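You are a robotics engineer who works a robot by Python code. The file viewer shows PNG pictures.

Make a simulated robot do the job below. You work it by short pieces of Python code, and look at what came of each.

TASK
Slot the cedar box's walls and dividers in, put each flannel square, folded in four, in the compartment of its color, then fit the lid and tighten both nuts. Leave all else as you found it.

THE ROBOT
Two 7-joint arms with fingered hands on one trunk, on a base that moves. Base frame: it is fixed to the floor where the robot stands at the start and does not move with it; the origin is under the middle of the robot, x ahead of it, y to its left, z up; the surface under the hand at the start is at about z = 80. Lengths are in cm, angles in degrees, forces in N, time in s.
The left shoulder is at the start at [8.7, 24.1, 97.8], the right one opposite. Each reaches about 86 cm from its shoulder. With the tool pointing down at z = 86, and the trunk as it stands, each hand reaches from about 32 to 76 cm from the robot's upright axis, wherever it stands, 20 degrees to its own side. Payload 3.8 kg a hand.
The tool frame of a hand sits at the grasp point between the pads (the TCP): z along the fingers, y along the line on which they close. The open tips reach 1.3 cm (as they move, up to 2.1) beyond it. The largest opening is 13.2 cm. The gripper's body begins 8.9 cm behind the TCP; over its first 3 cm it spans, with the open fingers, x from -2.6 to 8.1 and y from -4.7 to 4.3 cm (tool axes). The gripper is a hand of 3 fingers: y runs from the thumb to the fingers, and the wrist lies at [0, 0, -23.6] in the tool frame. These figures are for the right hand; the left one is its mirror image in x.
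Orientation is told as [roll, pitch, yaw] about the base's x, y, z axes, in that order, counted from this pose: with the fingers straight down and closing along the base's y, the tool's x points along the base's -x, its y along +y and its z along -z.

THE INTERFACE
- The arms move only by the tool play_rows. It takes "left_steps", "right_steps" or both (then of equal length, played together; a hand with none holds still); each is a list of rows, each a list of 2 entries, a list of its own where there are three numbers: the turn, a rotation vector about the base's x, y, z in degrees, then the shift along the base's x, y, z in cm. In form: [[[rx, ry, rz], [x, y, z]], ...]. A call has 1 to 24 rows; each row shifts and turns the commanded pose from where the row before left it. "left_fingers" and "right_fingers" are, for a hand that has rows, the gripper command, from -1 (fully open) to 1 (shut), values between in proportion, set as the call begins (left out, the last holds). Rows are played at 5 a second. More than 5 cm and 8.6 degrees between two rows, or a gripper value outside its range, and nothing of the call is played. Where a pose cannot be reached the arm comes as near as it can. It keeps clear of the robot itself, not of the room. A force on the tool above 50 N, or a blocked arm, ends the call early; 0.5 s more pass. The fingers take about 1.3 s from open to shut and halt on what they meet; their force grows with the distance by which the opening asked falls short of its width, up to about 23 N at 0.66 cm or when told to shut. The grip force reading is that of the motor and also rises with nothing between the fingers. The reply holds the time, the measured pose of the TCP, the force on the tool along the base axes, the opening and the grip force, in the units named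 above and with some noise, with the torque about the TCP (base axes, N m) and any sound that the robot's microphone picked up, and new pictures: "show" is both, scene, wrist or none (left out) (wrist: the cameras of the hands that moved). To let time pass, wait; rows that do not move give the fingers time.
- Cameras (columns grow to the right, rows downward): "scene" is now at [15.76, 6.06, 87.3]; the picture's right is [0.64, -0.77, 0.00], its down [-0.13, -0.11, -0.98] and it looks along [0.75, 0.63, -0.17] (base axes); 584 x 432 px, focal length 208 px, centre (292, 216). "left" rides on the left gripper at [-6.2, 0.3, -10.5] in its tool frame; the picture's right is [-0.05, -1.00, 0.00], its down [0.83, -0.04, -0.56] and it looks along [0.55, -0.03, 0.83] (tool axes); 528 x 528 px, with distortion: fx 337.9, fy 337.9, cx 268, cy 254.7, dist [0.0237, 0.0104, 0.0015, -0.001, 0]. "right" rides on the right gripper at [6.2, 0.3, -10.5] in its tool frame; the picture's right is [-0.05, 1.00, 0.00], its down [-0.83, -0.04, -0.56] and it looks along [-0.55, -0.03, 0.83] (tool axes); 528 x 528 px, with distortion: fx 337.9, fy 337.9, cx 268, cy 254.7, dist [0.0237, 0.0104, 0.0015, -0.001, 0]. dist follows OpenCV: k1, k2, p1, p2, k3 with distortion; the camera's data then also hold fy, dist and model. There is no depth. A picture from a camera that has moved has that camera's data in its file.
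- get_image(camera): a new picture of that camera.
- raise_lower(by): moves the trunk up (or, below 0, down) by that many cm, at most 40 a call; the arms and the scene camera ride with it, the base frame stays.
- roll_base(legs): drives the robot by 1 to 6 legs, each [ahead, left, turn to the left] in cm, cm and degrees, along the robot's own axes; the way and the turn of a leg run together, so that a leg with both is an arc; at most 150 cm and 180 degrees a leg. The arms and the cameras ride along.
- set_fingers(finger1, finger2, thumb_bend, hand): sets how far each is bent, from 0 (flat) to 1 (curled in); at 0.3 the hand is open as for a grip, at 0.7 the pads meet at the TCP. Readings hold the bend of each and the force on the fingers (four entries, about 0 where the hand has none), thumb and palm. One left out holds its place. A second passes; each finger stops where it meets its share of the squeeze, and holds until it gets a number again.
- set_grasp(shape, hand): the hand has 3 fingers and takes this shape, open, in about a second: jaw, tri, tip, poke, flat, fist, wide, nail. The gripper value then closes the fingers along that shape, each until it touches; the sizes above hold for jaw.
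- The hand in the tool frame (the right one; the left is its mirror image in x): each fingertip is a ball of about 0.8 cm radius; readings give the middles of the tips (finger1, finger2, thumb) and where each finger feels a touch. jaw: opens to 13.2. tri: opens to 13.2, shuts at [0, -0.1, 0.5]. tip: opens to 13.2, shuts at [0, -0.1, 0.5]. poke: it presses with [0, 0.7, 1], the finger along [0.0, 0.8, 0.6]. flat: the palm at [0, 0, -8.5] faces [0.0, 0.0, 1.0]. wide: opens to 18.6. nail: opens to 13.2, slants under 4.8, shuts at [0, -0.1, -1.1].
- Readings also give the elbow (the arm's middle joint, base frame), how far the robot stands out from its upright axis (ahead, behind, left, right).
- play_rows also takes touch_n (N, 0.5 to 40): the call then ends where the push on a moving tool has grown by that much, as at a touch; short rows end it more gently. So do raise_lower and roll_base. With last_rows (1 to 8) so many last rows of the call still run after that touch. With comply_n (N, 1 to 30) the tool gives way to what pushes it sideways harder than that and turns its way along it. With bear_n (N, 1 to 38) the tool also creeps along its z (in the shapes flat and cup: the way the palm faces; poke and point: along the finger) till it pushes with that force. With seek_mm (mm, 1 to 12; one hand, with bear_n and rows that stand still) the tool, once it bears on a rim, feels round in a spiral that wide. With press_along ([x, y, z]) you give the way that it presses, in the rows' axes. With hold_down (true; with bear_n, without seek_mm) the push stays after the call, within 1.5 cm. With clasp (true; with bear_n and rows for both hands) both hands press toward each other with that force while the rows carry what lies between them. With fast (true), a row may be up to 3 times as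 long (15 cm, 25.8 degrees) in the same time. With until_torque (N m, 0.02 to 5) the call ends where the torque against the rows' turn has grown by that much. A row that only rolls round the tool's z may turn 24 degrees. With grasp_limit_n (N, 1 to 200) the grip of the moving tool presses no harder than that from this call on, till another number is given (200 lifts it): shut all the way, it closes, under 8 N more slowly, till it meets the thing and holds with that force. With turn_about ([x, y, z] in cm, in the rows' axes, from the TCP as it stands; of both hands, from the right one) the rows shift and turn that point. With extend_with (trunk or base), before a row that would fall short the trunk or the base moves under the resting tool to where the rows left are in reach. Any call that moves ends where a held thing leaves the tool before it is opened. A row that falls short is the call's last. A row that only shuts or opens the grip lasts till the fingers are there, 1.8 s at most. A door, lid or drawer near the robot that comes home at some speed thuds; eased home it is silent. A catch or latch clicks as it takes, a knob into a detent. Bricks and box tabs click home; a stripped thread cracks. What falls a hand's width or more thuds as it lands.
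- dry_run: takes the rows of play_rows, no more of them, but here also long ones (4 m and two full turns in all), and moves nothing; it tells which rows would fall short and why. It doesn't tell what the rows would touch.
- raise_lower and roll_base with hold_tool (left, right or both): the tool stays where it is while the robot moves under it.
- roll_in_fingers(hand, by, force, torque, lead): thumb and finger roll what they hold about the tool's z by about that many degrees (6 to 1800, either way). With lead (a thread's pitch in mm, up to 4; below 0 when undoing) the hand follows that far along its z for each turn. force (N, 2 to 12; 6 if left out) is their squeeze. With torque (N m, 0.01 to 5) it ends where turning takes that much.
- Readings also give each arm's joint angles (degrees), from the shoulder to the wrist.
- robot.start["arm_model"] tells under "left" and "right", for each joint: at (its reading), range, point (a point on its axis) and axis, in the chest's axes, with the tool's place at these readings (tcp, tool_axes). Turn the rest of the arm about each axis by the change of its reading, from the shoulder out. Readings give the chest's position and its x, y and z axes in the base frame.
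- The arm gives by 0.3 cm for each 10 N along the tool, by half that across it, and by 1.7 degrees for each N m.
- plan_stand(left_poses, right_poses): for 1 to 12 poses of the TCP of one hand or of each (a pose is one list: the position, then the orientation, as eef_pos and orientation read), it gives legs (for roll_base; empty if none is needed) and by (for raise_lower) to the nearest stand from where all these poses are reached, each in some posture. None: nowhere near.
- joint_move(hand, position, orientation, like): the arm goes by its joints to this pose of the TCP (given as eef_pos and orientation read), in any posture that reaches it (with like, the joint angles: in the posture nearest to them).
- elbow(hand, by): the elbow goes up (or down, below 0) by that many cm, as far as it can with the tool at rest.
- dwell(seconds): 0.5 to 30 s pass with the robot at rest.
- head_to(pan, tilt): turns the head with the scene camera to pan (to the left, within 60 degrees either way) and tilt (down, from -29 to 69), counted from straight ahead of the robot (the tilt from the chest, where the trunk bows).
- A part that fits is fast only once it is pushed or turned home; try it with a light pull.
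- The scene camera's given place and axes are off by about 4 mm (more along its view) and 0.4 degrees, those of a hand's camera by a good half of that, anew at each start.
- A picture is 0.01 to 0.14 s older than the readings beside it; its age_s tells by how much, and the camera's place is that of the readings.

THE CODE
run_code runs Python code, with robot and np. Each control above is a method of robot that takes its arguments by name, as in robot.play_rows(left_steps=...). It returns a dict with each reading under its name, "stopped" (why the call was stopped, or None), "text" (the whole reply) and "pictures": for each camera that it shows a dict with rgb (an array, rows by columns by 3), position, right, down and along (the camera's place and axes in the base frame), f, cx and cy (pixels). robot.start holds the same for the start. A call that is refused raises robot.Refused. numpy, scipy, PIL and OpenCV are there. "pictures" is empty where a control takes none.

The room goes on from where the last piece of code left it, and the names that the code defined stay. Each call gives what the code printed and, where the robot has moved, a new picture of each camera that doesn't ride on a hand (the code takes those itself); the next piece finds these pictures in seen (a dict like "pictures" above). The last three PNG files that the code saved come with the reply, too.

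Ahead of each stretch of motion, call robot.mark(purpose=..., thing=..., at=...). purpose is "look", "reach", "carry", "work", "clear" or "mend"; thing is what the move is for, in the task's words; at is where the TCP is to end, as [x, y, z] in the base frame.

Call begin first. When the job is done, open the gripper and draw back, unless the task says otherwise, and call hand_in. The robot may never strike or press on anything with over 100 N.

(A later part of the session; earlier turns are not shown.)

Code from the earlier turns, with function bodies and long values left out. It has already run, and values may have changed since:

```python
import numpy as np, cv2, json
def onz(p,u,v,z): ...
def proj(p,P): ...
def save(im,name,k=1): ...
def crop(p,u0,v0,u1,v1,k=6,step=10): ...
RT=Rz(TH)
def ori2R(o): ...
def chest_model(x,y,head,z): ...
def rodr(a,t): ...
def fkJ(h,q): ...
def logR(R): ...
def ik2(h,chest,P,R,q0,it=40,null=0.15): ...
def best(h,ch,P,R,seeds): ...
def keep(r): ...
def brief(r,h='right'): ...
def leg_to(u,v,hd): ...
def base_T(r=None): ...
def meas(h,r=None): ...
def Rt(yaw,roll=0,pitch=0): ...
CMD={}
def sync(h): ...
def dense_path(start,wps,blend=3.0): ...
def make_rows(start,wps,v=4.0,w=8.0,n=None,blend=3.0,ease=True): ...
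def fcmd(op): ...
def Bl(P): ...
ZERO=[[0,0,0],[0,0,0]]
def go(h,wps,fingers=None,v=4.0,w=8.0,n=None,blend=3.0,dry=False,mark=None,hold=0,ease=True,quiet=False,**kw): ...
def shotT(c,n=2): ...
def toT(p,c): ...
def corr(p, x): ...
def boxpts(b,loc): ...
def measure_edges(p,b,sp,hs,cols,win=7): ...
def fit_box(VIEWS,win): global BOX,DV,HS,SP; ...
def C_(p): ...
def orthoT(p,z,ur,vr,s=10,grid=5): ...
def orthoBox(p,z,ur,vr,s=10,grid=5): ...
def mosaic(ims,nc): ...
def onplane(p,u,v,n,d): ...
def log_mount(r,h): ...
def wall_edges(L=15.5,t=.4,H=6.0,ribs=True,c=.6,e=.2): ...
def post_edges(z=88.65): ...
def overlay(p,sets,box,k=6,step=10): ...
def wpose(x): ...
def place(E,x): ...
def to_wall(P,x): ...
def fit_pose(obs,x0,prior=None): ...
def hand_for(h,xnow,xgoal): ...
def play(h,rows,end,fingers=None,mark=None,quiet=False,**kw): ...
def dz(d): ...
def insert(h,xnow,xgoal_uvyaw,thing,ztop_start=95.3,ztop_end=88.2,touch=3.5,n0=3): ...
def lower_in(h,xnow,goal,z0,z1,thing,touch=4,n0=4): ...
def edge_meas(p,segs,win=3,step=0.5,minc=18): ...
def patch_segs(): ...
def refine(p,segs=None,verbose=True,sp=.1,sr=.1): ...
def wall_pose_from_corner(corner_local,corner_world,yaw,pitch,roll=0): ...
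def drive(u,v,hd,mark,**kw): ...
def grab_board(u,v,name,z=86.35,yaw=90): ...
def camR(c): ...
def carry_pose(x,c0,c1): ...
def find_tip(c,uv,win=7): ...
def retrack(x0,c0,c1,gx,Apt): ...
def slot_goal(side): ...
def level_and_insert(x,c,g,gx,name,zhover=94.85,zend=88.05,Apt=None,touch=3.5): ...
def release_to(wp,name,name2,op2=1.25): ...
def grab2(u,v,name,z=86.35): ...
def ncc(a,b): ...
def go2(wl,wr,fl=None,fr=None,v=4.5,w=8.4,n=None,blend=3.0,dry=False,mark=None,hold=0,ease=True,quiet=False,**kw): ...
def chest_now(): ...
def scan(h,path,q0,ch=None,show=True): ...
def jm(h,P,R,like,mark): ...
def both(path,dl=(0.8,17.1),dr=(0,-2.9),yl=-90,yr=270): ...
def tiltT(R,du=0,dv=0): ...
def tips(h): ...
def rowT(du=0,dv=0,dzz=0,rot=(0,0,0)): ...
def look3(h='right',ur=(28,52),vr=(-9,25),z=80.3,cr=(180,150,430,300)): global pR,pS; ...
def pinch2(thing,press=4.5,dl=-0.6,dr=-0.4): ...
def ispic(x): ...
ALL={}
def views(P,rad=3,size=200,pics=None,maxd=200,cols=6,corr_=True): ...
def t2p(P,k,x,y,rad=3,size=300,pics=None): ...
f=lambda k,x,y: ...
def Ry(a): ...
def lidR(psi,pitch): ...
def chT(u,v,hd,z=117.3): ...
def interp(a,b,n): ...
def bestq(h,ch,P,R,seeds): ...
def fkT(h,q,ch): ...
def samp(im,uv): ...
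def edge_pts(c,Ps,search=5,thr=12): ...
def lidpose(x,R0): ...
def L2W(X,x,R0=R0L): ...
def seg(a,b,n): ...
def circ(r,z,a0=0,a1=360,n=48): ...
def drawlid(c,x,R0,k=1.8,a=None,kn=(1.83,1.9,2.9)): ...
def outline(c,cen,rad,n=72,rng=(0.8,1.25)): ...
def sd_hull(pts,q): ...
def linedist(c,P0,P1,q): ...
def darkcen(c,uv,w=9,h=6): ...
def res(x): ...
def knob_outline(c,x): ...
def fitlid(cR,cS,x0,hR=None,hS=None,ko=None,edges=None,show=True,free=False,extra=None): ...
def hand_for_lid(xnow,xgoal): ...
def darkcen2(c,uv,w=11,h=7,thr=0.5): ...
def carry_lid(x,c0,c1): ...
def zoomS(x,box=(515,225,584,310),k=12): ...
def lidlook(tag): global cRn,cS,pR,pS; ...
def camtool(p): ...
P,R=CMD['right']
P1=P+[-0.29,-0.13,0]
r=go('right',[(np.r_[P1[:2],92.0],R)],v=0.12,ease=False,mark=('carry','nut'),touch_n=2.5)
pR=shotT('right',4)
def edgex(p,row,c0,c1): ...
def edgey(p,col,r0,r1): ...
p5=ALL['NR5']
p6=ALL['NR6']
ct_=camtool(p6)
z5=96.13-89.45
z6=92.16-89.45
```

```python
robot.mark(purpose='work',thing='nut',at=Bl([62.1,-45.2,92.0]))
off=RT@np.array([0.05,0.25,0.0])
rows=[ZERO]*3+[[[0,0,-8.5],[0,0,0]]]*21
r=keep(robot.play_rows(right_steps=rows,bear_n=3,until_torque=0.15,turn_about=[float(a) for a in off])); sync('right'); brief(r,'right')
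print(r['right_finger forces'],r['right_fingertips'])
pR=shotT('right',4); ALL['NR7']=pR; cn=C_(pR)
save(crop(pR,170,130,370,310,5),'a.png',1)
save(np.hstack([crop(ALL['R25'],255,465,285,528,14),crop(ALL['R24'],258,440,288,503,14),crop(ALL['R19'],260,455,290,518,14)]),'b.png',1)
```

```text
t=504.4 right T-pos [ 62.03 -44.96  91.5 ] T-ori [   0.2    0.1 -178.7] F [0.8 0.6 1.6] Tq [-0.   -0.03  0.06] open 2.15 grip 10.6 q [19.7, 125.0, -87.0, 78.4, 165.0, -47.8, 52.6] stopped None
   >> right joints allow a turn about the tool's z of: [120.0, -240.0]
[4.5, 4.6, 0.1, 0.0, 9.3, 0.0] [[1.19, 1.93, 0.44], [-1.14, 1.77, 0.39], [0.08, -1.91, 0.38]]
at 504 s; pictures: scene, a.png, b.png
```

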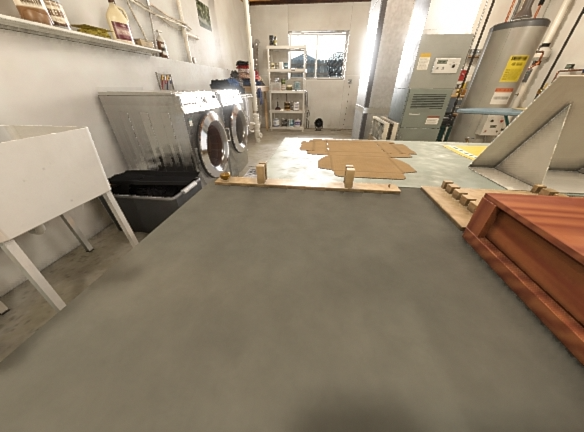

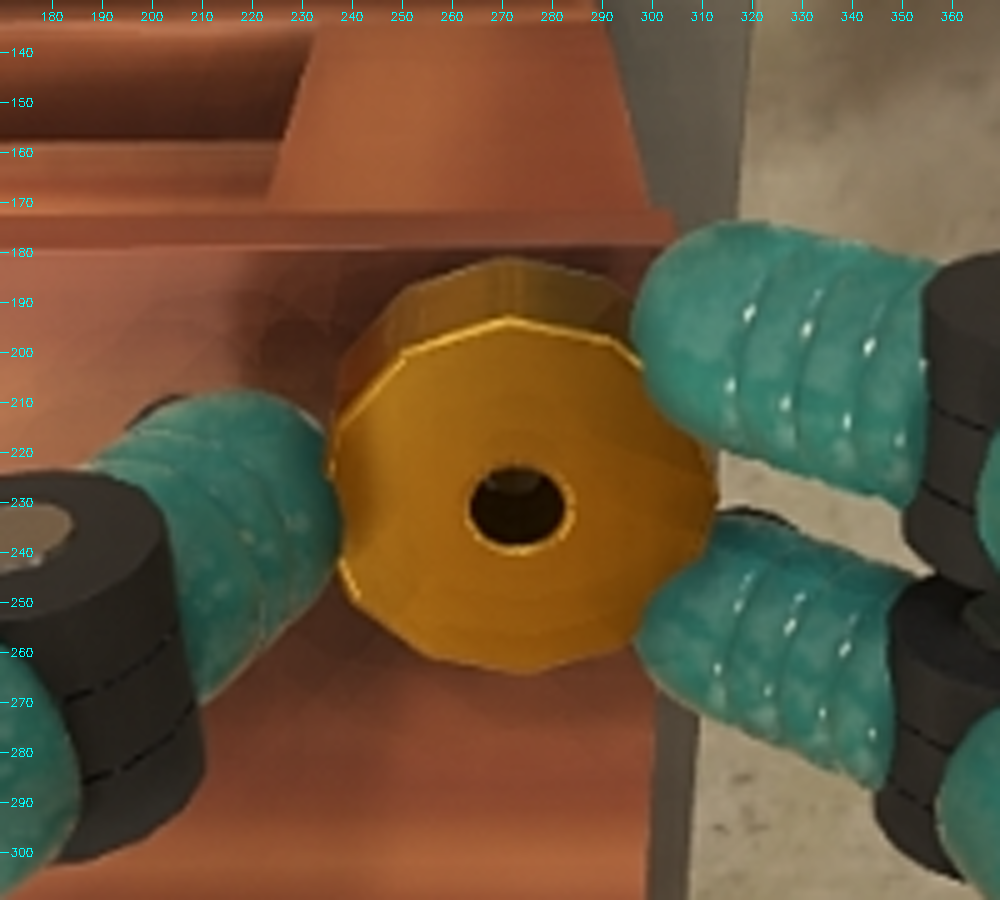

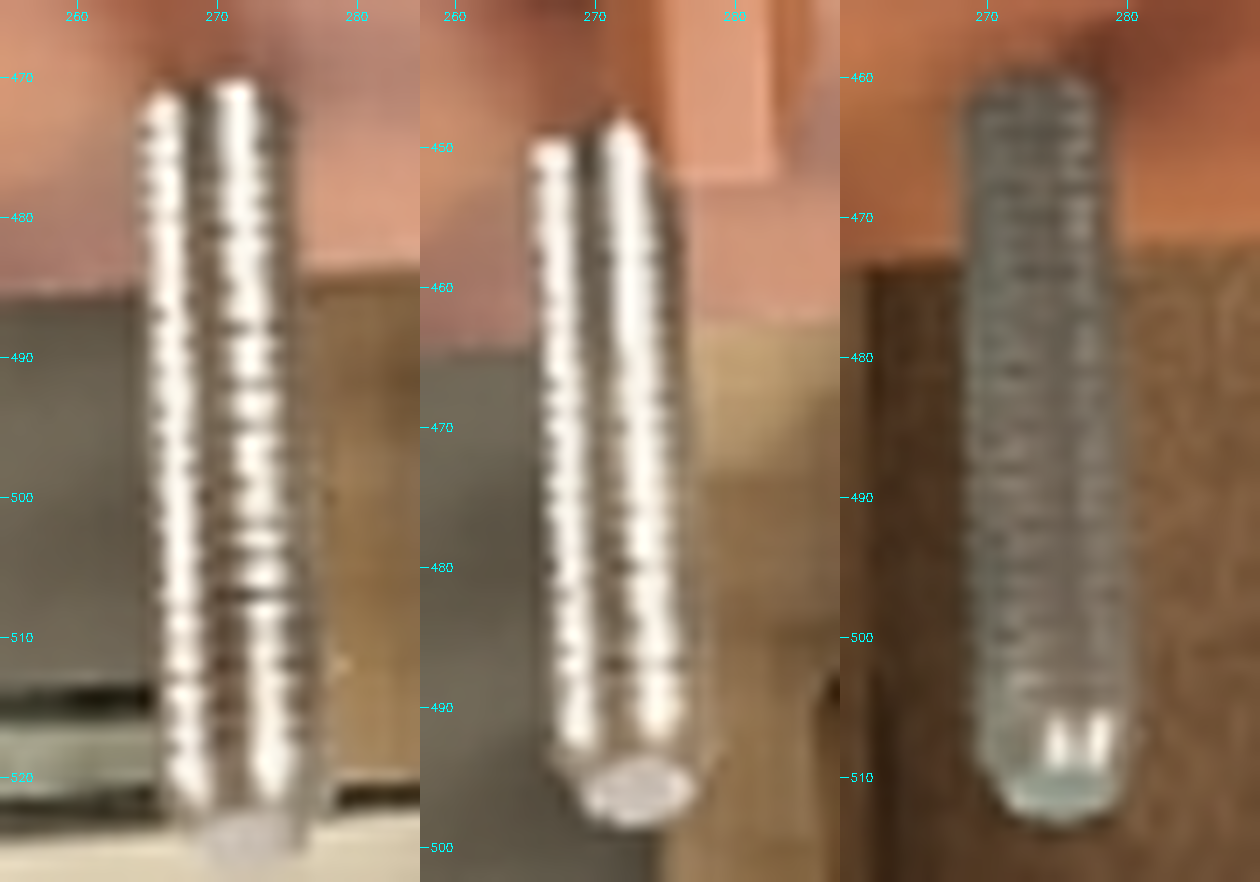

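```python
robot.mark(purpose='work',thing='nut',at=Bl([62.1,-45.1,91.2]))
r=keep(robot.roll_in_fingers(hand='right',by=540,force=8,torque=0.25,lead=1.0)); sync('right'); brief(r,'right')
print(r['right_finger forces'],r['right_fingertips'])
pR=shotT('right',4); ALL['NR8']=pR; cn=C_(pR)
save(crop(pR,170,130,370,310,5),'a.png',1)
```

```text
t=535.8 right T-pos [ 62.18 -45.18  91.27] T-ori [  -0.2    0.1 -178.2] F [ 0.   0.5 -0.2] Tq [-0.01  0.03 -0.03] open 3.1 grip 0.1 q [38.3, 124.6, -99.1, 77.3, 155.3, -49.7, 57.3] stopped None
   >> fingers rolled: 540.0 | strokes: 5
[0.1, 0.1, 0.0, 0.1, 0.0, 0.0] [[1.2, 2.34, 0.46], [-1.24, 2.26, 0.68], [-0.03, -2.54, 0.45]]
at 536 s; pictures: scene, a.png
```

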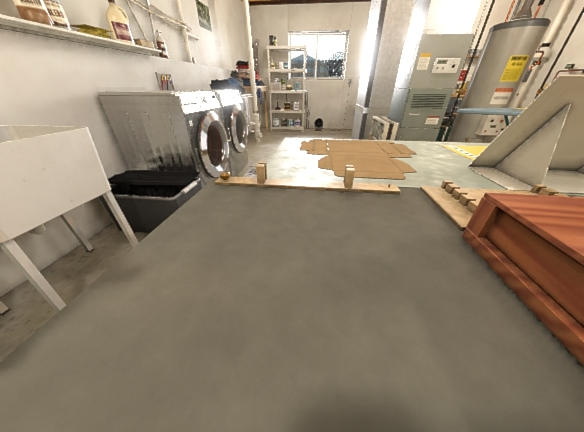

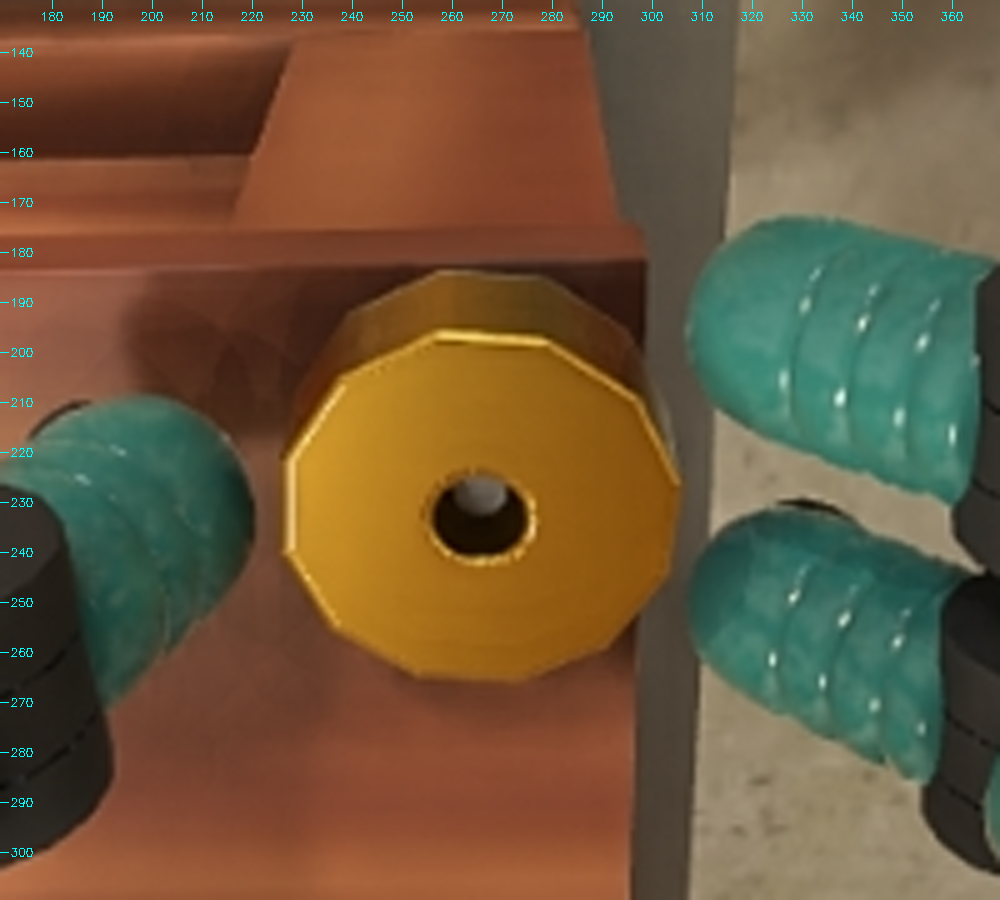

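```python
robot.mark(purpose='work',thing='nut',at=Bl([62.2,-45.15,91.1]))
r=keep(robot.roll_in_fingers(hand='right',by=1200,force=10,torque=0.3,lead=1.0)); sync('right'); brief(r,'right')
print(r['right_finger forces'],r['right_fingertips'])
pR=shotT('right',4); ALL['NR9']=pR; cn=C_(pR)
save(crop(pR,170,130,370,310,5),'a.png',1)
```

```text
t=596.2 right T-pos [ 62.72 -45.94  90.9 ] T-ori [-0.5 -0.5 80.9] F [ 0.4  1.2 -0.4] Tq [ 0.01 -0.    0.02] open 3.17 grip 0.1 q [23.7, 122.6, -90.5, 74.2, 165.0, -49.3, 152.0] stopped None
   >> fingers rolled: 1000.0 | strokes: 9
[0.1, 0.5, 0.0, 0.0, 0.0, 0.0] [[1.25, 2.21, 0.47], [-1.18, 2.65, 0.6], [0.03, -2.32, 0.38]]
at 596 s; pictures: scene, a.png
```

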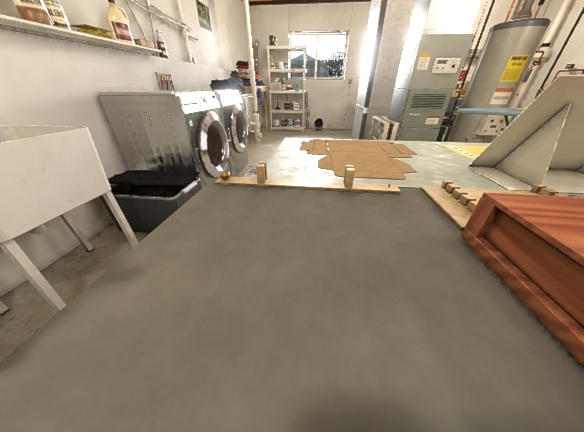

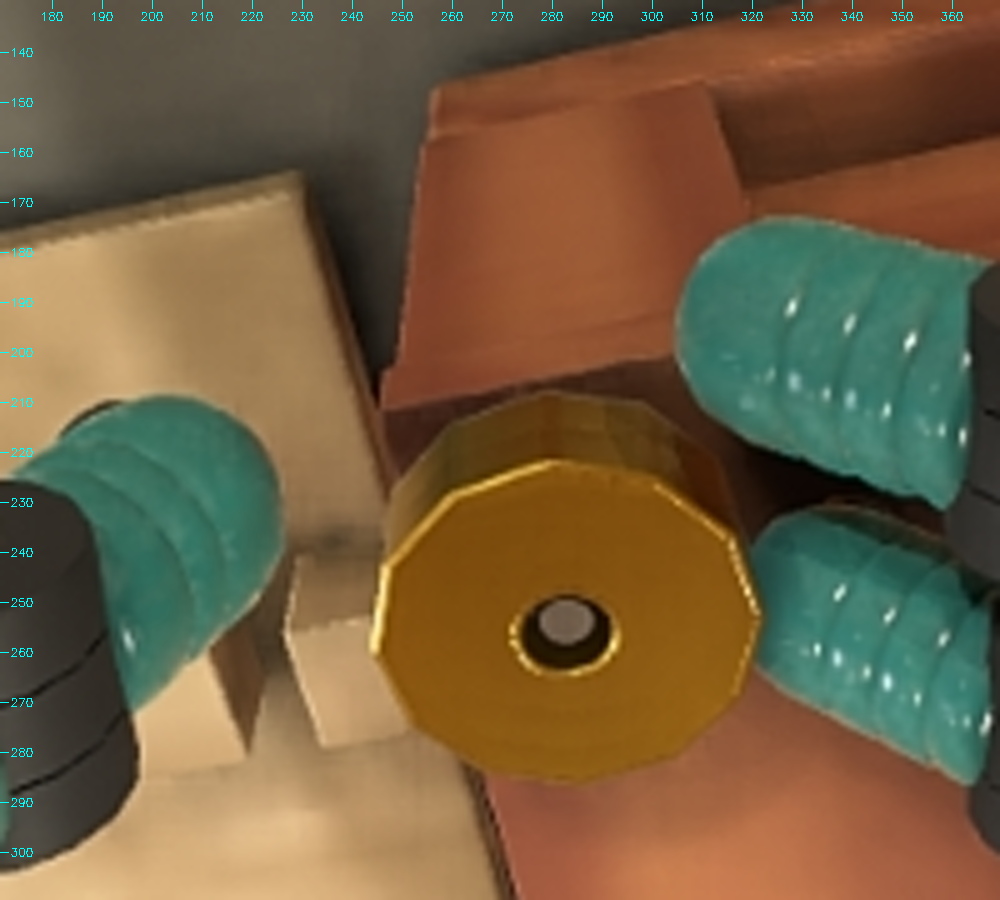

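```python
print(r['text']); print({k:v for k,v in r.items() if k not in('text','pictures') and not k.startswith(('left_','right_'))})
print('nut',onz(cn,282.6,256.0,91.0).round(2),'stud',onz(cn,282.6,253.7,90.8).round(2),'lid corner',onz(cn,246.3,211.5,89.45).round(2))
c8=C_(ALL['NR8']); print('before: nut',onz(c8,265.7,233,91.15).round(2),'lid corner',onz(c8,299,181.5,89.45).round(2))
pS=shotT('scene',3); ALL['NS9']=pS
save(pR['rgb'],'a.png',1.6)
```

```text
time: 596.2
left_eef_pos: [11.0, 60.2, 90.96]
left_orientation: [-0.1, -0.2, -33.8]
left_force: [0.4, 0.1, 0.0]
left_mean force: [0.08, 0.02, 0.01]
left_torque: [-0.02, 0.03, 0.02]
left_opening: 3.02
left_finger_force: 0.0
left_shape: jaw
left_bend: [0.61, 0.61, 0.61]
left_finger forces: [0.0, 0.0, 0.0, 0.0, 0.1, 0.1]
left_fingertips: [[-1.15, 2.33, 0.58], [1.16, 2.43, 0.51], [0.0, -2.48, 0.37]]
left_joint angles: [98.7, 61.8, -92.8, 109.5, -85.2, 71.1, -117.7]
left_elbow: [-17.61, 60.4, 124.32]
right_eef_pos: [76.07, -16.06, 90.9]
right_orientation: [-0.5, -0.5, 105.2]
right_force: [-0.1, 1.3, -0.4]
right_mean force: [-1.65, -3.44, 0.25]
right_torque: [0.01, 0.0, 0.02]
right_opening: 3.17
right_finger_force: 0.1
right_shape: tip
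right_bend: [0.61, 0.59, 0.61]
right_finger forces: [0.1, 0.5, 0.0, 0.0, 0.0, 0.0]
right_fingertips: [[1.25, 2.21, 0.47], [-1.18, 2.65, 0.6], [0.03, -2.32, 0.38]]
right_touch: [-, [-1.06, 1.92, 0.61], -]
right_joint angles: [23.7, 122.6, -90.5, 74.2, 165.0, -49.3, 152.0]
right_elbow: [52.22, -10.27, 131.72]
trunk travel left (down, up): [-47.0, 1.2]
robot x, y, heading: [4.71, 14.04, 60.4]
stands out: [49.9, 28.0, 49.5, 83.4]
chest position: [4.41, 13.1, 117.44]
chest axes: [[0.4835, 0.8571, -0.178], [-0.871, 0.4913, -0.0001], [0.0874, 0.1551, 0.984]]
head pan, tilt: [-29.9, 32.0]
fingers rolled: 1000.0
strokes: 9
{'stopped': None, 'time': 596.2, 'trunk travel left (down, up)': [-47.0, 1.2], 'robot x, y, heading': [4.71, 14.04, 60.4], 'stands out': [49.9, 28.0, 49.5, 83.4], 'chest position': [4.41, 13.1, 117.44], 'chest axes': [[0.4835, 0.8571, -0.178], [-0.871, 0.4913, -0.0001], [0.0874, 0.1551, 0.984]], 'head pan, tilt': [-29.9, 32.0], 'fingers rolled': 1000.0, 'strokes': 9}
nut [ 62.4  -45.06  91.  ] stud [ 62.4  -45.02  90.8 ] lid corner [ 63.53 -46.32  89.45]
before: nut [ 62.15 -45.23  91.15] lid corner [ 63.39 -46.52  89.45]
at 596 s; pictures: a.png
```

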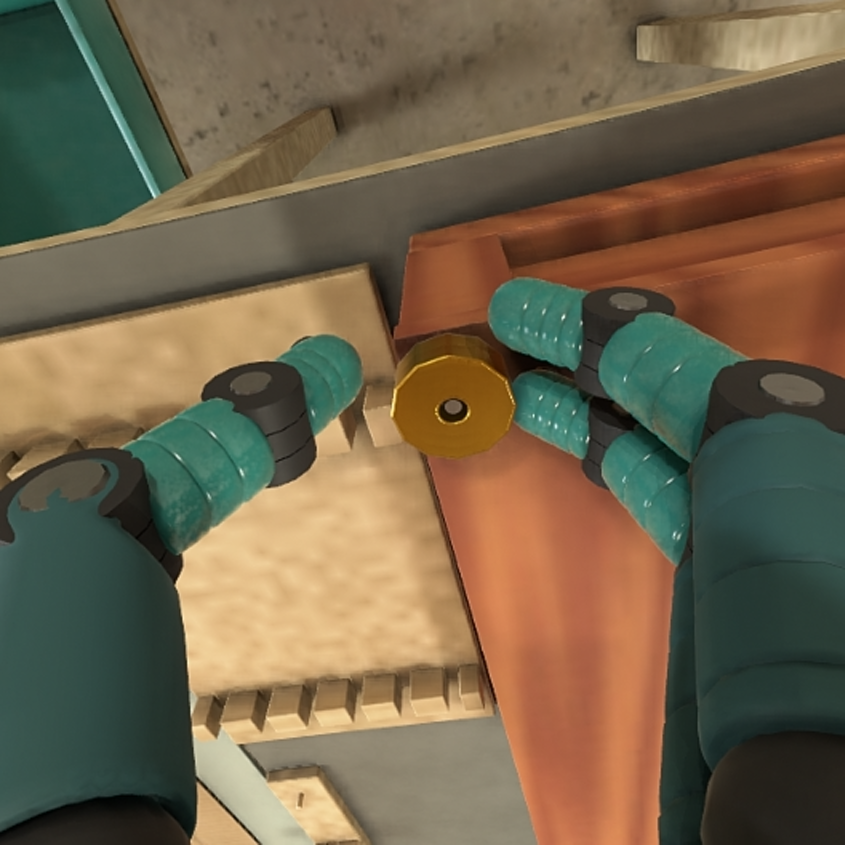

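```python
ct_=camtool(pR); Pm,Rm=meas('right')
X=onplane(ct_,282.6,256.0,(0,0,1),-0.05); NUT1=Pm+Rm@X; print(X.round(2),NUT1.round(2))
sync('right')
C=np.array([62.36,-45.10,91.2])
def onnut(C,psi,oy=0.2,ox=0.0):
    R=Rt(psi); return (C-R@np.array([ox,oy,0]),R)
P,R=CMD['right']
robot.mark(purpose='work',thing='nut',at=Bl(C))
rows=make_rows(CMD['right'],[(C.copy(),Rt(81))],v=0.5)+[ZERO]
r=play('right',rows,(C.copy(),Rt(81)),fingers=fcmd(4.2))
rows=[[[0,0,a],[0,0,0]] for a in (14,24,24,24,24,24,14)]
r=play('right',rows+[ZERO],(C.copy(),Rt(81+148)))
pR=shotT('right',4); ALL['NR10']=pR; cn=C_(pR)
save(crop(pR,170,130,370,310,5),'a.png',1)
```

```text
[-1.07  0.58 -0.05] [ 62.32 -44.79  90.95]
t=597.1 right T-pos [ 62.35 -45.18  91.22] T-ori [ 0.2  0.3 80.9] F [0.1 0.4 0.1] Tq [ 0.   -0.02  0.03] open 4.3 grip 0.0 q [22.8, 124.2, -88.6, 77.2, 162.6, -48.5, 154.6] stopped None
   >> right joints allow a turn about the tool's z of: [10.0, -340.0]
t=598.9 right T-pos [ 62.42 -45.07  91.13] T-ori [   0.1    0.2 -131.1] F [-0.3  0.3  1.1] Tq [0.03 0.03 0.  ] open 4.25 grip 0.0 q [53.4, 125.2, -107.9, 77.0, 146.2, -51.4, 15.2] stopped None
   >> right joints allow a turn about the tool's z of: [160.0, -200.0]
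at 599 s; pictures: scene, a.png
```

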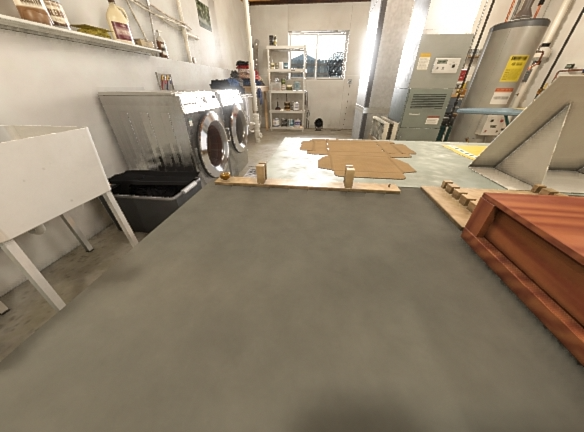

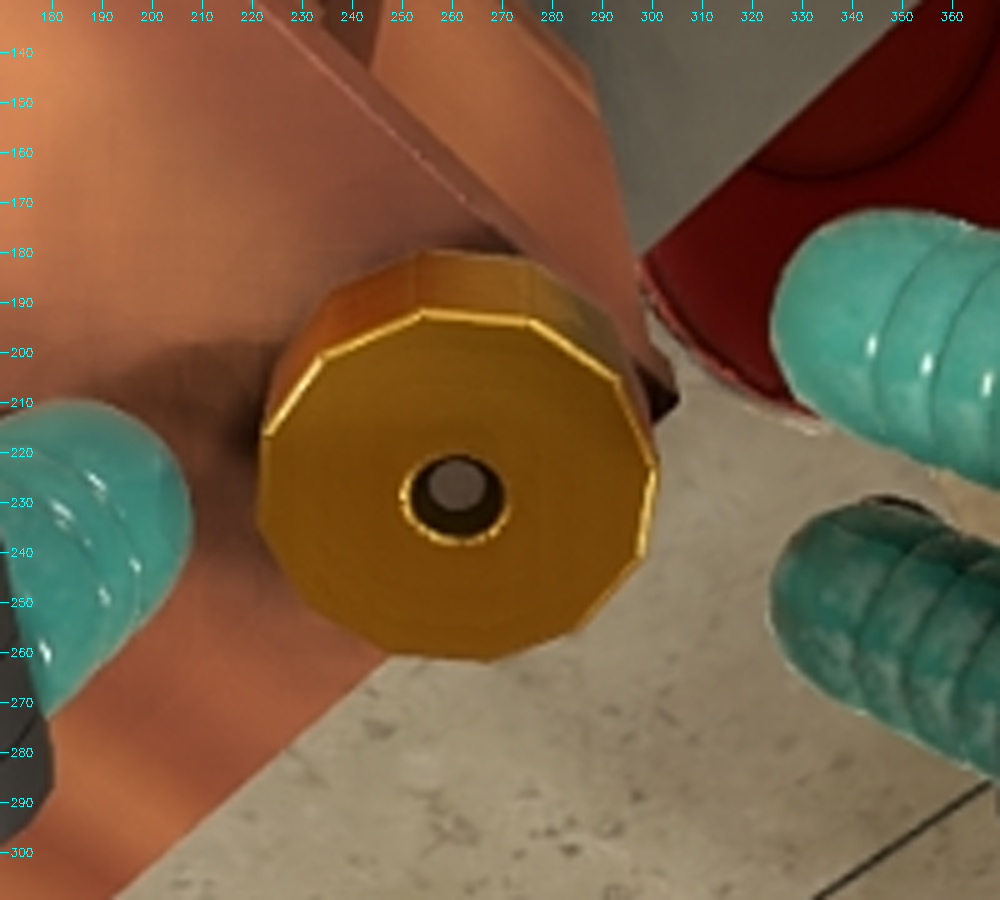

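```python
ct_=camtool(pR); X=onplane(ct_,260.7,228.7,(0,0,1),0.2); print(X.round(2))
P,R=CMD['right']; P1=P+R@np.array([X[0]+0.07,X[1]-0.24,0]); P1[2]=91.12
robot.mark(purpose='work',thing='nut',at=Bl(P1))
r=play('right',make_rows(CMD['right'],[(P1,R)],v=0.5)+[ZERO]*6,(P1,R),fingers=1.0,grasp_limit_n=20)
r=keep(robot.play_rows(right_steps=[ZERO]*3)); brief(r,'right'); print(r['right_finger forces'],r['right_fingertips'])
pR=shotT('right',4); ALL['NR11']=pR
save(crop(pR,170,130,370,310,5),'a.png',1)
```

```text
[-0.01 -0.17  0.2 ]
t=601.0 right T-pos [ 62.17 -44.87  91.11] T-ori [   0.3    0.2 -131.3] F [-0.8 -0.3  0.3] Tq [-0.05 -0.1  -0.02] open 2.13 grip 19.6 q [53.1, 125.8, -107.5, 78.3, 145.7, -50.8, 16.0] stopped None
   >> right joints allow a turn about the tool's z of: [160.0, -200.0]
t=601.7 right T-pos [ 62.17 -44.87  91.11] T-ori [   0.3    0.2 -131.3] F [-0.2  1.8  0.2] Tq [-0.06 -0.02 -0.04] open 2.13 grip 20.1 q [53.1, 125.8, -107.5, 78.3, 145.7, -50.8, 16.0] stopped None
   >> right joints allow a turn about the tool's z of: [160.0, -200.0]
[8.8, 9.7, 0.0, 0.0, 18.7, 0.0] [[1.13, 1.68, 0.45], [-1.13, 1.6, 0.56], [0.03, -1.68, 0.28]]
at 602 s; pictures: scene, a.png
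```

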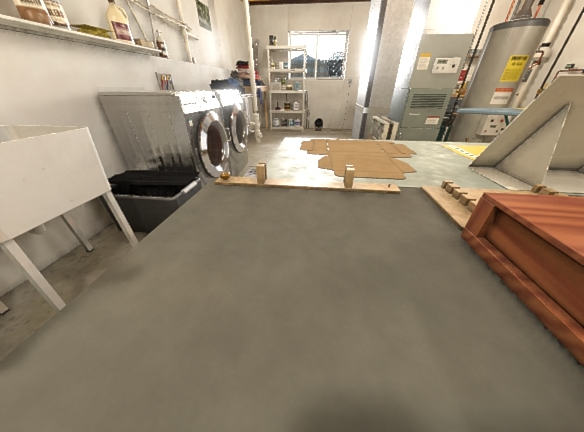

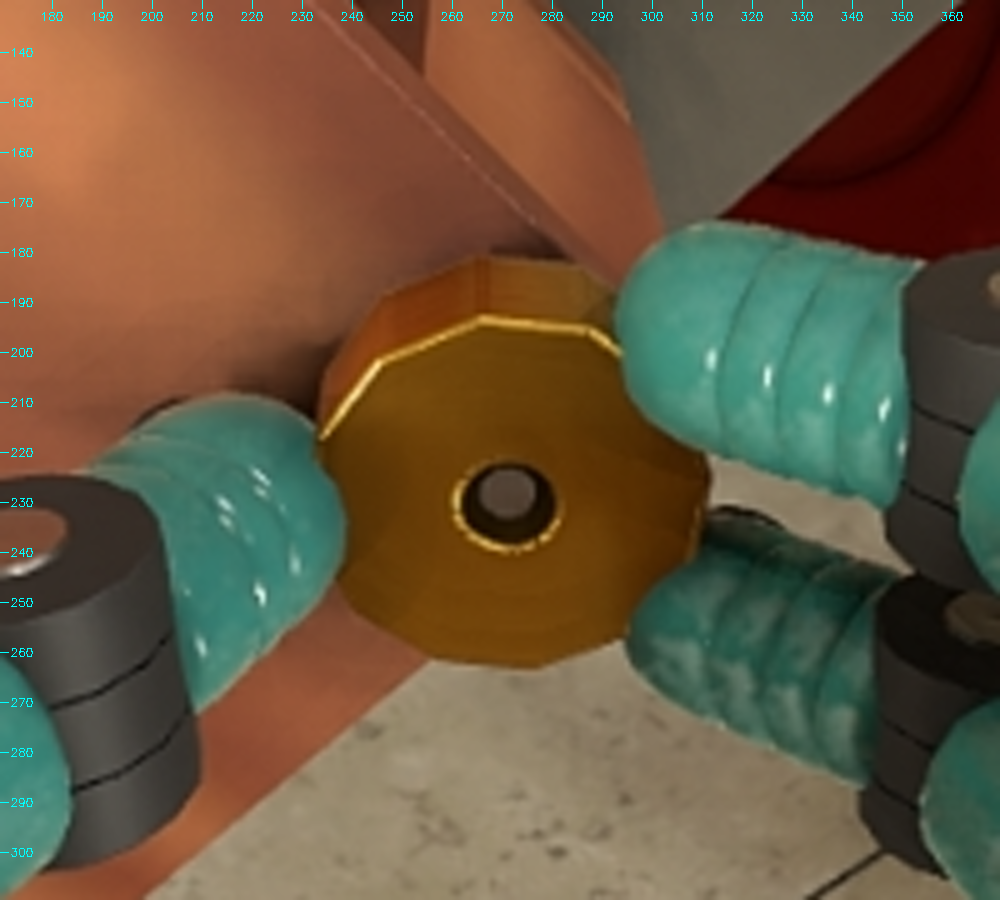

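```python
def twist(h,steps,oy=0.21,ox=-0.04,**kw):
    R=meas(h)[1]; off=RT@R@np.array([ox,oy,0.])
    rows=[[[0,0,-a],[0,0,round(-0.1*a/360,4)]] for a in steps]
    robot.mark(purpose='work',thing='nut',at=Bl(meas(h)[0]))
    r=keep(robot.play_rows(**{h+'_steps':rows},turn_about=[float(a) for a in off],**kw)); sync(h); brief(r,h); print(r[h+'_finger forces'],r[h+'_fingertips']); return r
r=twist('right',[4]+[6]*23,until_torque=0.35)
pR=shotT('right',4); ALL['NR12']=pR
save(crop(pR,170,130,370,310,5),'a.png',1)
```

```text
t=603.8 right T-pos [ 62.51 -44.55  91.  ] T-ori [  -0.2    0.3 -157.5] F [ 0.5  0.6 -0.2] Tq [-0.   -0.01  0.25] open 2.09 grip 20.3 q [48.4, 124.9, -104.4, 77.7, 148.5, -50.7, 41.1] stopped stopped in row 6 (right hand): the torque grew by the amount asked; the commanded pose is now the measured one
   >> right joints allow a turn about the tool's z of: [140.0, -230.0] | stopped in row 6 (right hand): the torque grew by the amount asked; the commanded pose is now the measured one
[13.1, 11.0, 0.0, 0.0, 18.3, 0.1] [[1.16, 1.43, 0.38], [-1.21, 1.84, 0.57], [0.03, -1.68, 0.28]]
at 604 s; pictures: scene, a.png
```

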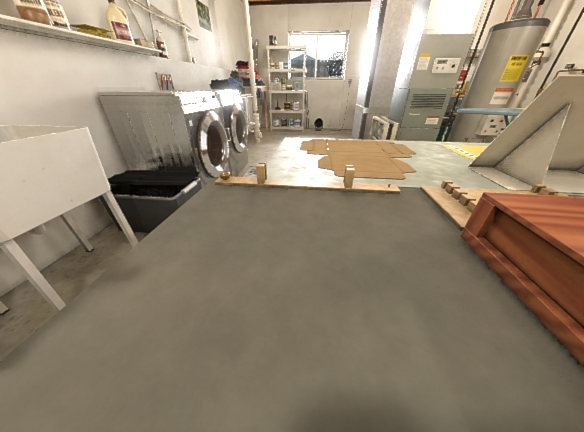

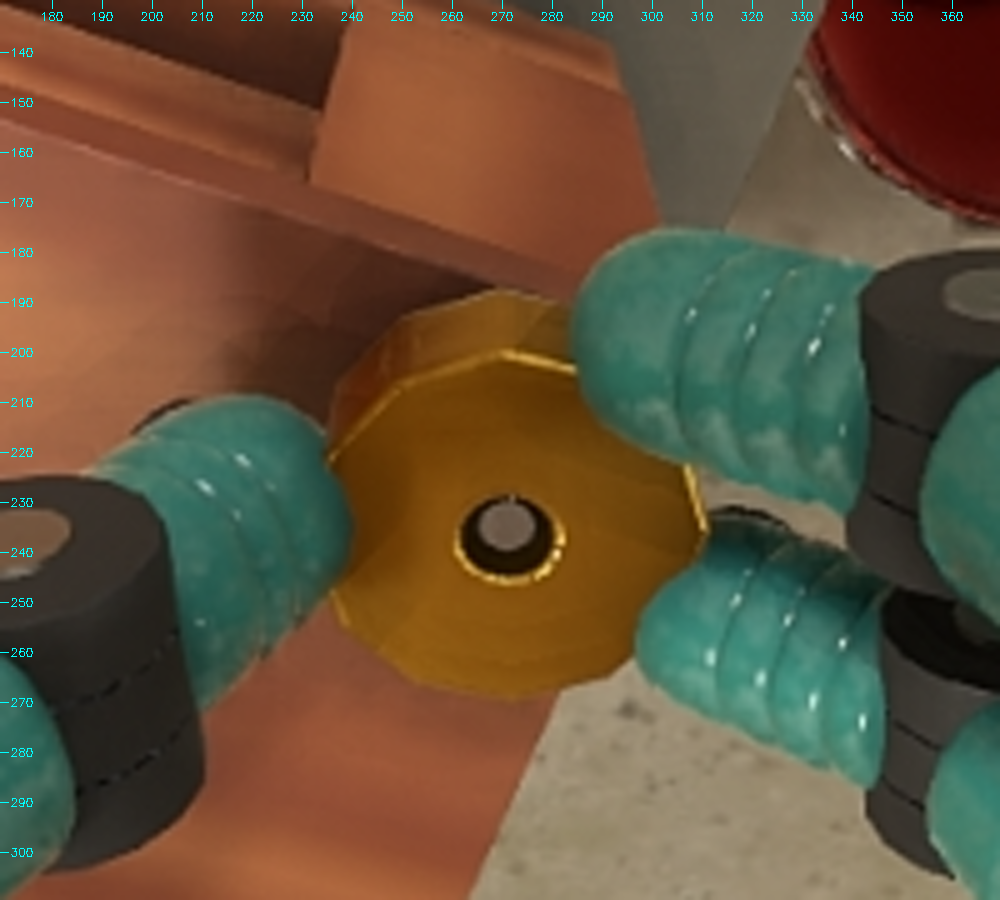

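```python
def nutangle(p,cen,ztool=0.15):
    ct=camtool(p); h=p['cam']; R=RT.T@ori2R(p['r'][h+'_orientation'])
    X=onplane(ct,*cen,(0,0,1),ztool); best=[]
    g=p['rgb'].astype(float); 
    sg=1 if h=='right' else -1
    for a in np.arange(0,30,0.5):
        sc=0
        for k in range(12):
            t0,t1=np.radians(a+30*k),np.radians(a+30*k+30)
            if sg*np.cos((t0+t1)/2)>-0.6: continue
            A_=np.array([np.cos(t0),np.sin(t0),0]);B_=np.array([np.cos(t1),np.sin(t1),0]); S=seg(A_,B_,12)
            bs=0
            for rr in np.arange(1.36,1.46,0.01):
                bs=max(bs,np.linalg.norm(samp(g,proj(ct,X+S*(rr-0.025)))-samp(g,proj(ct,X+S*(rr+0.025))),axis=1).mean())
            sc+=bs; 
            best.append((a,bs))
    b=np.array(best); sc=[b[b[:,0]==a,1].mean() for a in np.arange(0,30,0.5)]; a=np.arange(0,30,0.5)[np.argmax(sc)]
    d=R@np.array([np.cos(np.radians(a)),np.sin(np.radians(a)),0]); return np.round(np.degrees(np.arctan2(d[1],d[0]))%30,1),X.round(2)
def corner_ang(p,cen,cor,ztool=0.15):
    ct=camtool(p); h=p['cam']; R=RT.T@ori2R(p['r'][h+'_orientation'])
    d=R@(onplane(ct,*cor,(0,0,1),ztool)-onplane(ct,*cen,(0,0,1),ztool)); return round(np.degrees(np.arctan2(d[1],d[0]))%30,1)
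for k,cen,cor in [('NR9',(282.6,256.0),(278.5,221.5)),('NR10',(260.7,228.7),(254,191.5)),('NR11',(271.0,230.3),(265.5,192.7)),('NR12',(271.3,237),(270,199.7))]: print(k,nutangle(ALL[k],cen),corner_ang(ALL[k],cen,cor))
r=twist('right',[0,0,0]+[2]*7,ox=-0.33,oy=0.2,until_torque=0.25,right_fingers=1.0,grasp_limit_n=200)
pR=shotT('right',4); ALL['NR13']=pR
save(crop(pR,170,130,370,310,5),'a.png',1)
```

```text
NR9 (np.float64(12.9), array([-1.21,  0.58,  0.15])) 24.8
NR10 (np.float64(10.4), array([ 0.02, -0.17,  0.15])) 24.1
NR11 (np.float64(3.2), array([-0.07,  0.2 ,  0.15])) 23.1
NR12 (np.float64(14.0), array([-0.35,  0.19,  0.15])) 21.4
t=607.6 right T-pos [ 62.5 -44.7  91. ] T-ori [   0.     0.3 -171.2] F [ 2.8 -0.1 -0.5] Tq [-0.    0.02  0.34] open 2.03 grip 22.9 q [46.0, 124.9, -102.7, 77.9, 149.6, -50.1, 54.2] stopped None
   >> right joints allow a turn about the tool's z of: [120.0, -240.0]
[17.4, 14.0, 0.0, 0.0, 20.8, 0.1] [[1.16, 1.43, 0.38], [-1.21, 1.84, 0.57], [0.03, -1.68, 0.28]]
at 608 s; pictures: scene, a.png
```

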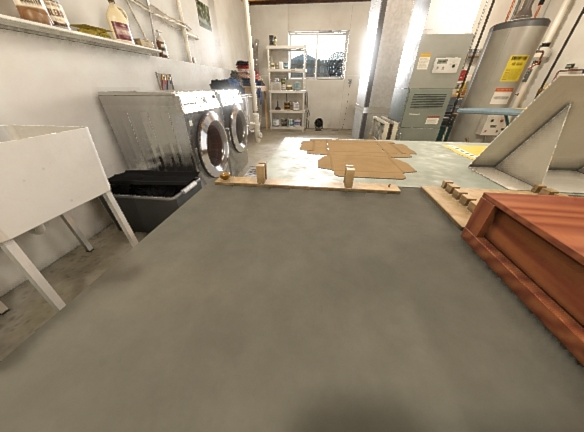

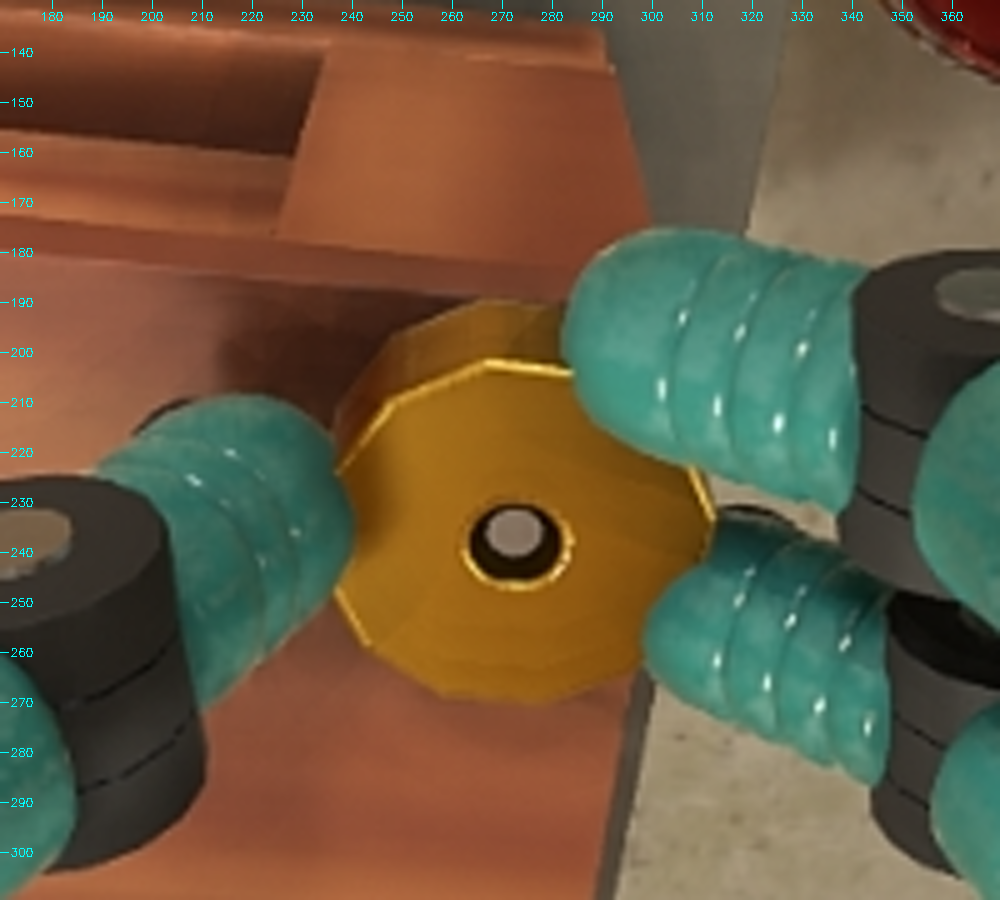

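```python
print(corner_ang(ALL['NR13'],(272.8,238.3),(266.8,201.5)))
r=twist('right',[2]*10,ox=-0.40,oy=0.25,until_torque=0.2)
pR=shotT('right',4); ALL['NR14']=pR
save(crop(pR,170,130,370,310,5),'a.png',1)
```

```text
14.1
t=610.0 right T-pos [ 63.02 -44.87  90.96] T-ori [ -0.1   0.7 168.7] F [ 8.7  0.5 -0.1] Tq [0.01 0.02 0.3 ] open 1.89 grip 22.8 q [42.6, 124.4, -100.7, 77.2, 151.9, -49.6, 72.9] stopped None
   >> right joints allow a turn about the tool's z of: [100.0, -260.0]
[8.2, 15.8, 0.1, 0.0, 17.8, 0.0] [[1.14, 0.88, 0.33], [-1.19, 1.98, 0.52], [0.06, -1.63, 0.3]]
at 610 s; pictures: scene, a.png
```

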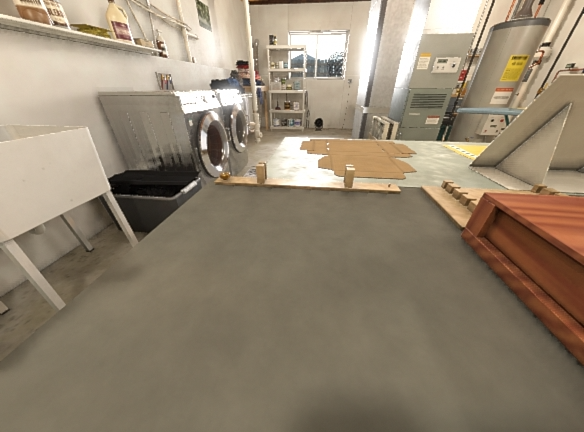

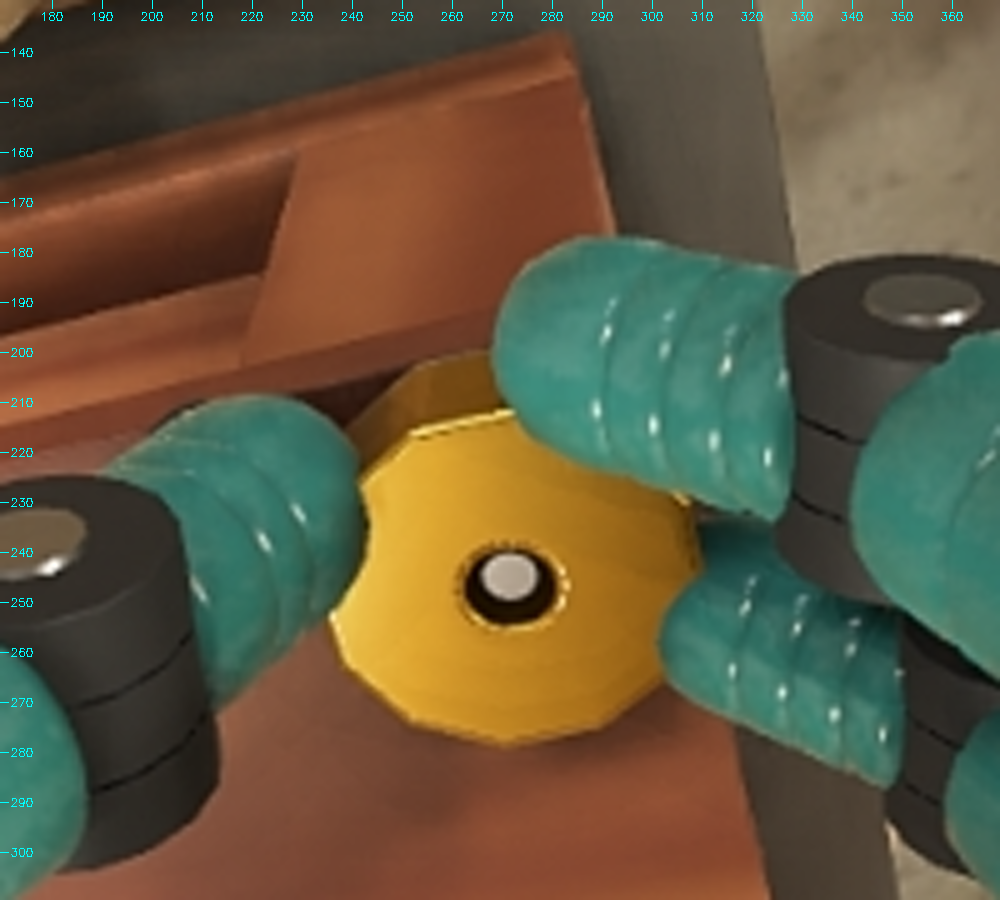

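```python
print(corner_ang(ALL['NR14'],(271.8,246.5),(251.5,215.5),0.05),corner_ang(ALL['NR14'],(271.8,246.5),(271,278.7),0.05),corner_ang(ALL['NR14'],(271.8,246.5),(235.6,254),0.05))
def lidyaw(p,a,b):
    c=C_(p); d=onz(c,*b,89.45)-onz(c,*a,89.45); return round(np.degrees(np.arctan2(d[1],d[0]))%90,1)
print('lid edge',lidyaw(ALL['NR14'],(170,219.5),(262,200)),lidyaw(ALL['NR13'],(170,180.5),(250,187.5)),lidyaw(ALL['NR12'],(170,153.5),(262,185)),lidyaw(ALL['NR8'],(170,183.3),(295,181.5)))
print(onz(C_(pR),271.8,246.5,90.97).round(2))
```

```text
14.8 14.8 29.3
lid edge 88.4 0.4 89.5 89.6
[ 62.38 -45.02  90.97]
at 610 s; pictures: none, as the robot has not moved
```

```python
P,R=meas('right')
robot.mark(purpose='clear',thing='nut',at=Bl(P+[0,0,6]))
r=keep(robot.play_rows(right_steps=[ZERO]*2,right_fingers=fcmd(5.0))); sync('right'); brief(r,'right')
P,R=CMD['right']
r=go('right',[(P+[0,0,2.5],R),(np.array([61.5,-42,96.]),Rt(180))],v=2.0,mark=('clear','nut'))
pR=shotT('right',4); ALL['NR15']=pR; cn=C_(pR)
save(pR['rgb'],'a.png',1.7); save(ALL['NR10']['rgb'],'b.png',1.5)
```

```text
t=612.4 right T-pos [ 63.06 -44.87  90.96] T-ori [  0.    0.8 169.1] F [-0.2 -0.4  0.5] Tq [-0.    0.02  0.05] open 4.95 grip 0.1 q [42.7, 124.2, -100.7, 77.0, 151.8, -49.6, 72.6] stopped None
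   >> right joints allow a turn about the tool's z of: [100.0, -260.0]
t=614.3 right T-pos [ 60.95 -41.96  95.92] T-ori [ -0.3  -0.5 178.9] F [ 0.1 -0.4  1.1] Tq [-0.   -0.03 -0.03] open 4.91 grip 0.0 q [42.4, 133.4, -94.2, 86.4, 145.4, -53.9, 69.7] stopped None
   >> right joints allow a turn about the tool's z of: [110.0, -260.0]
at 614 s; pictures: scene, a.png, b.png
```

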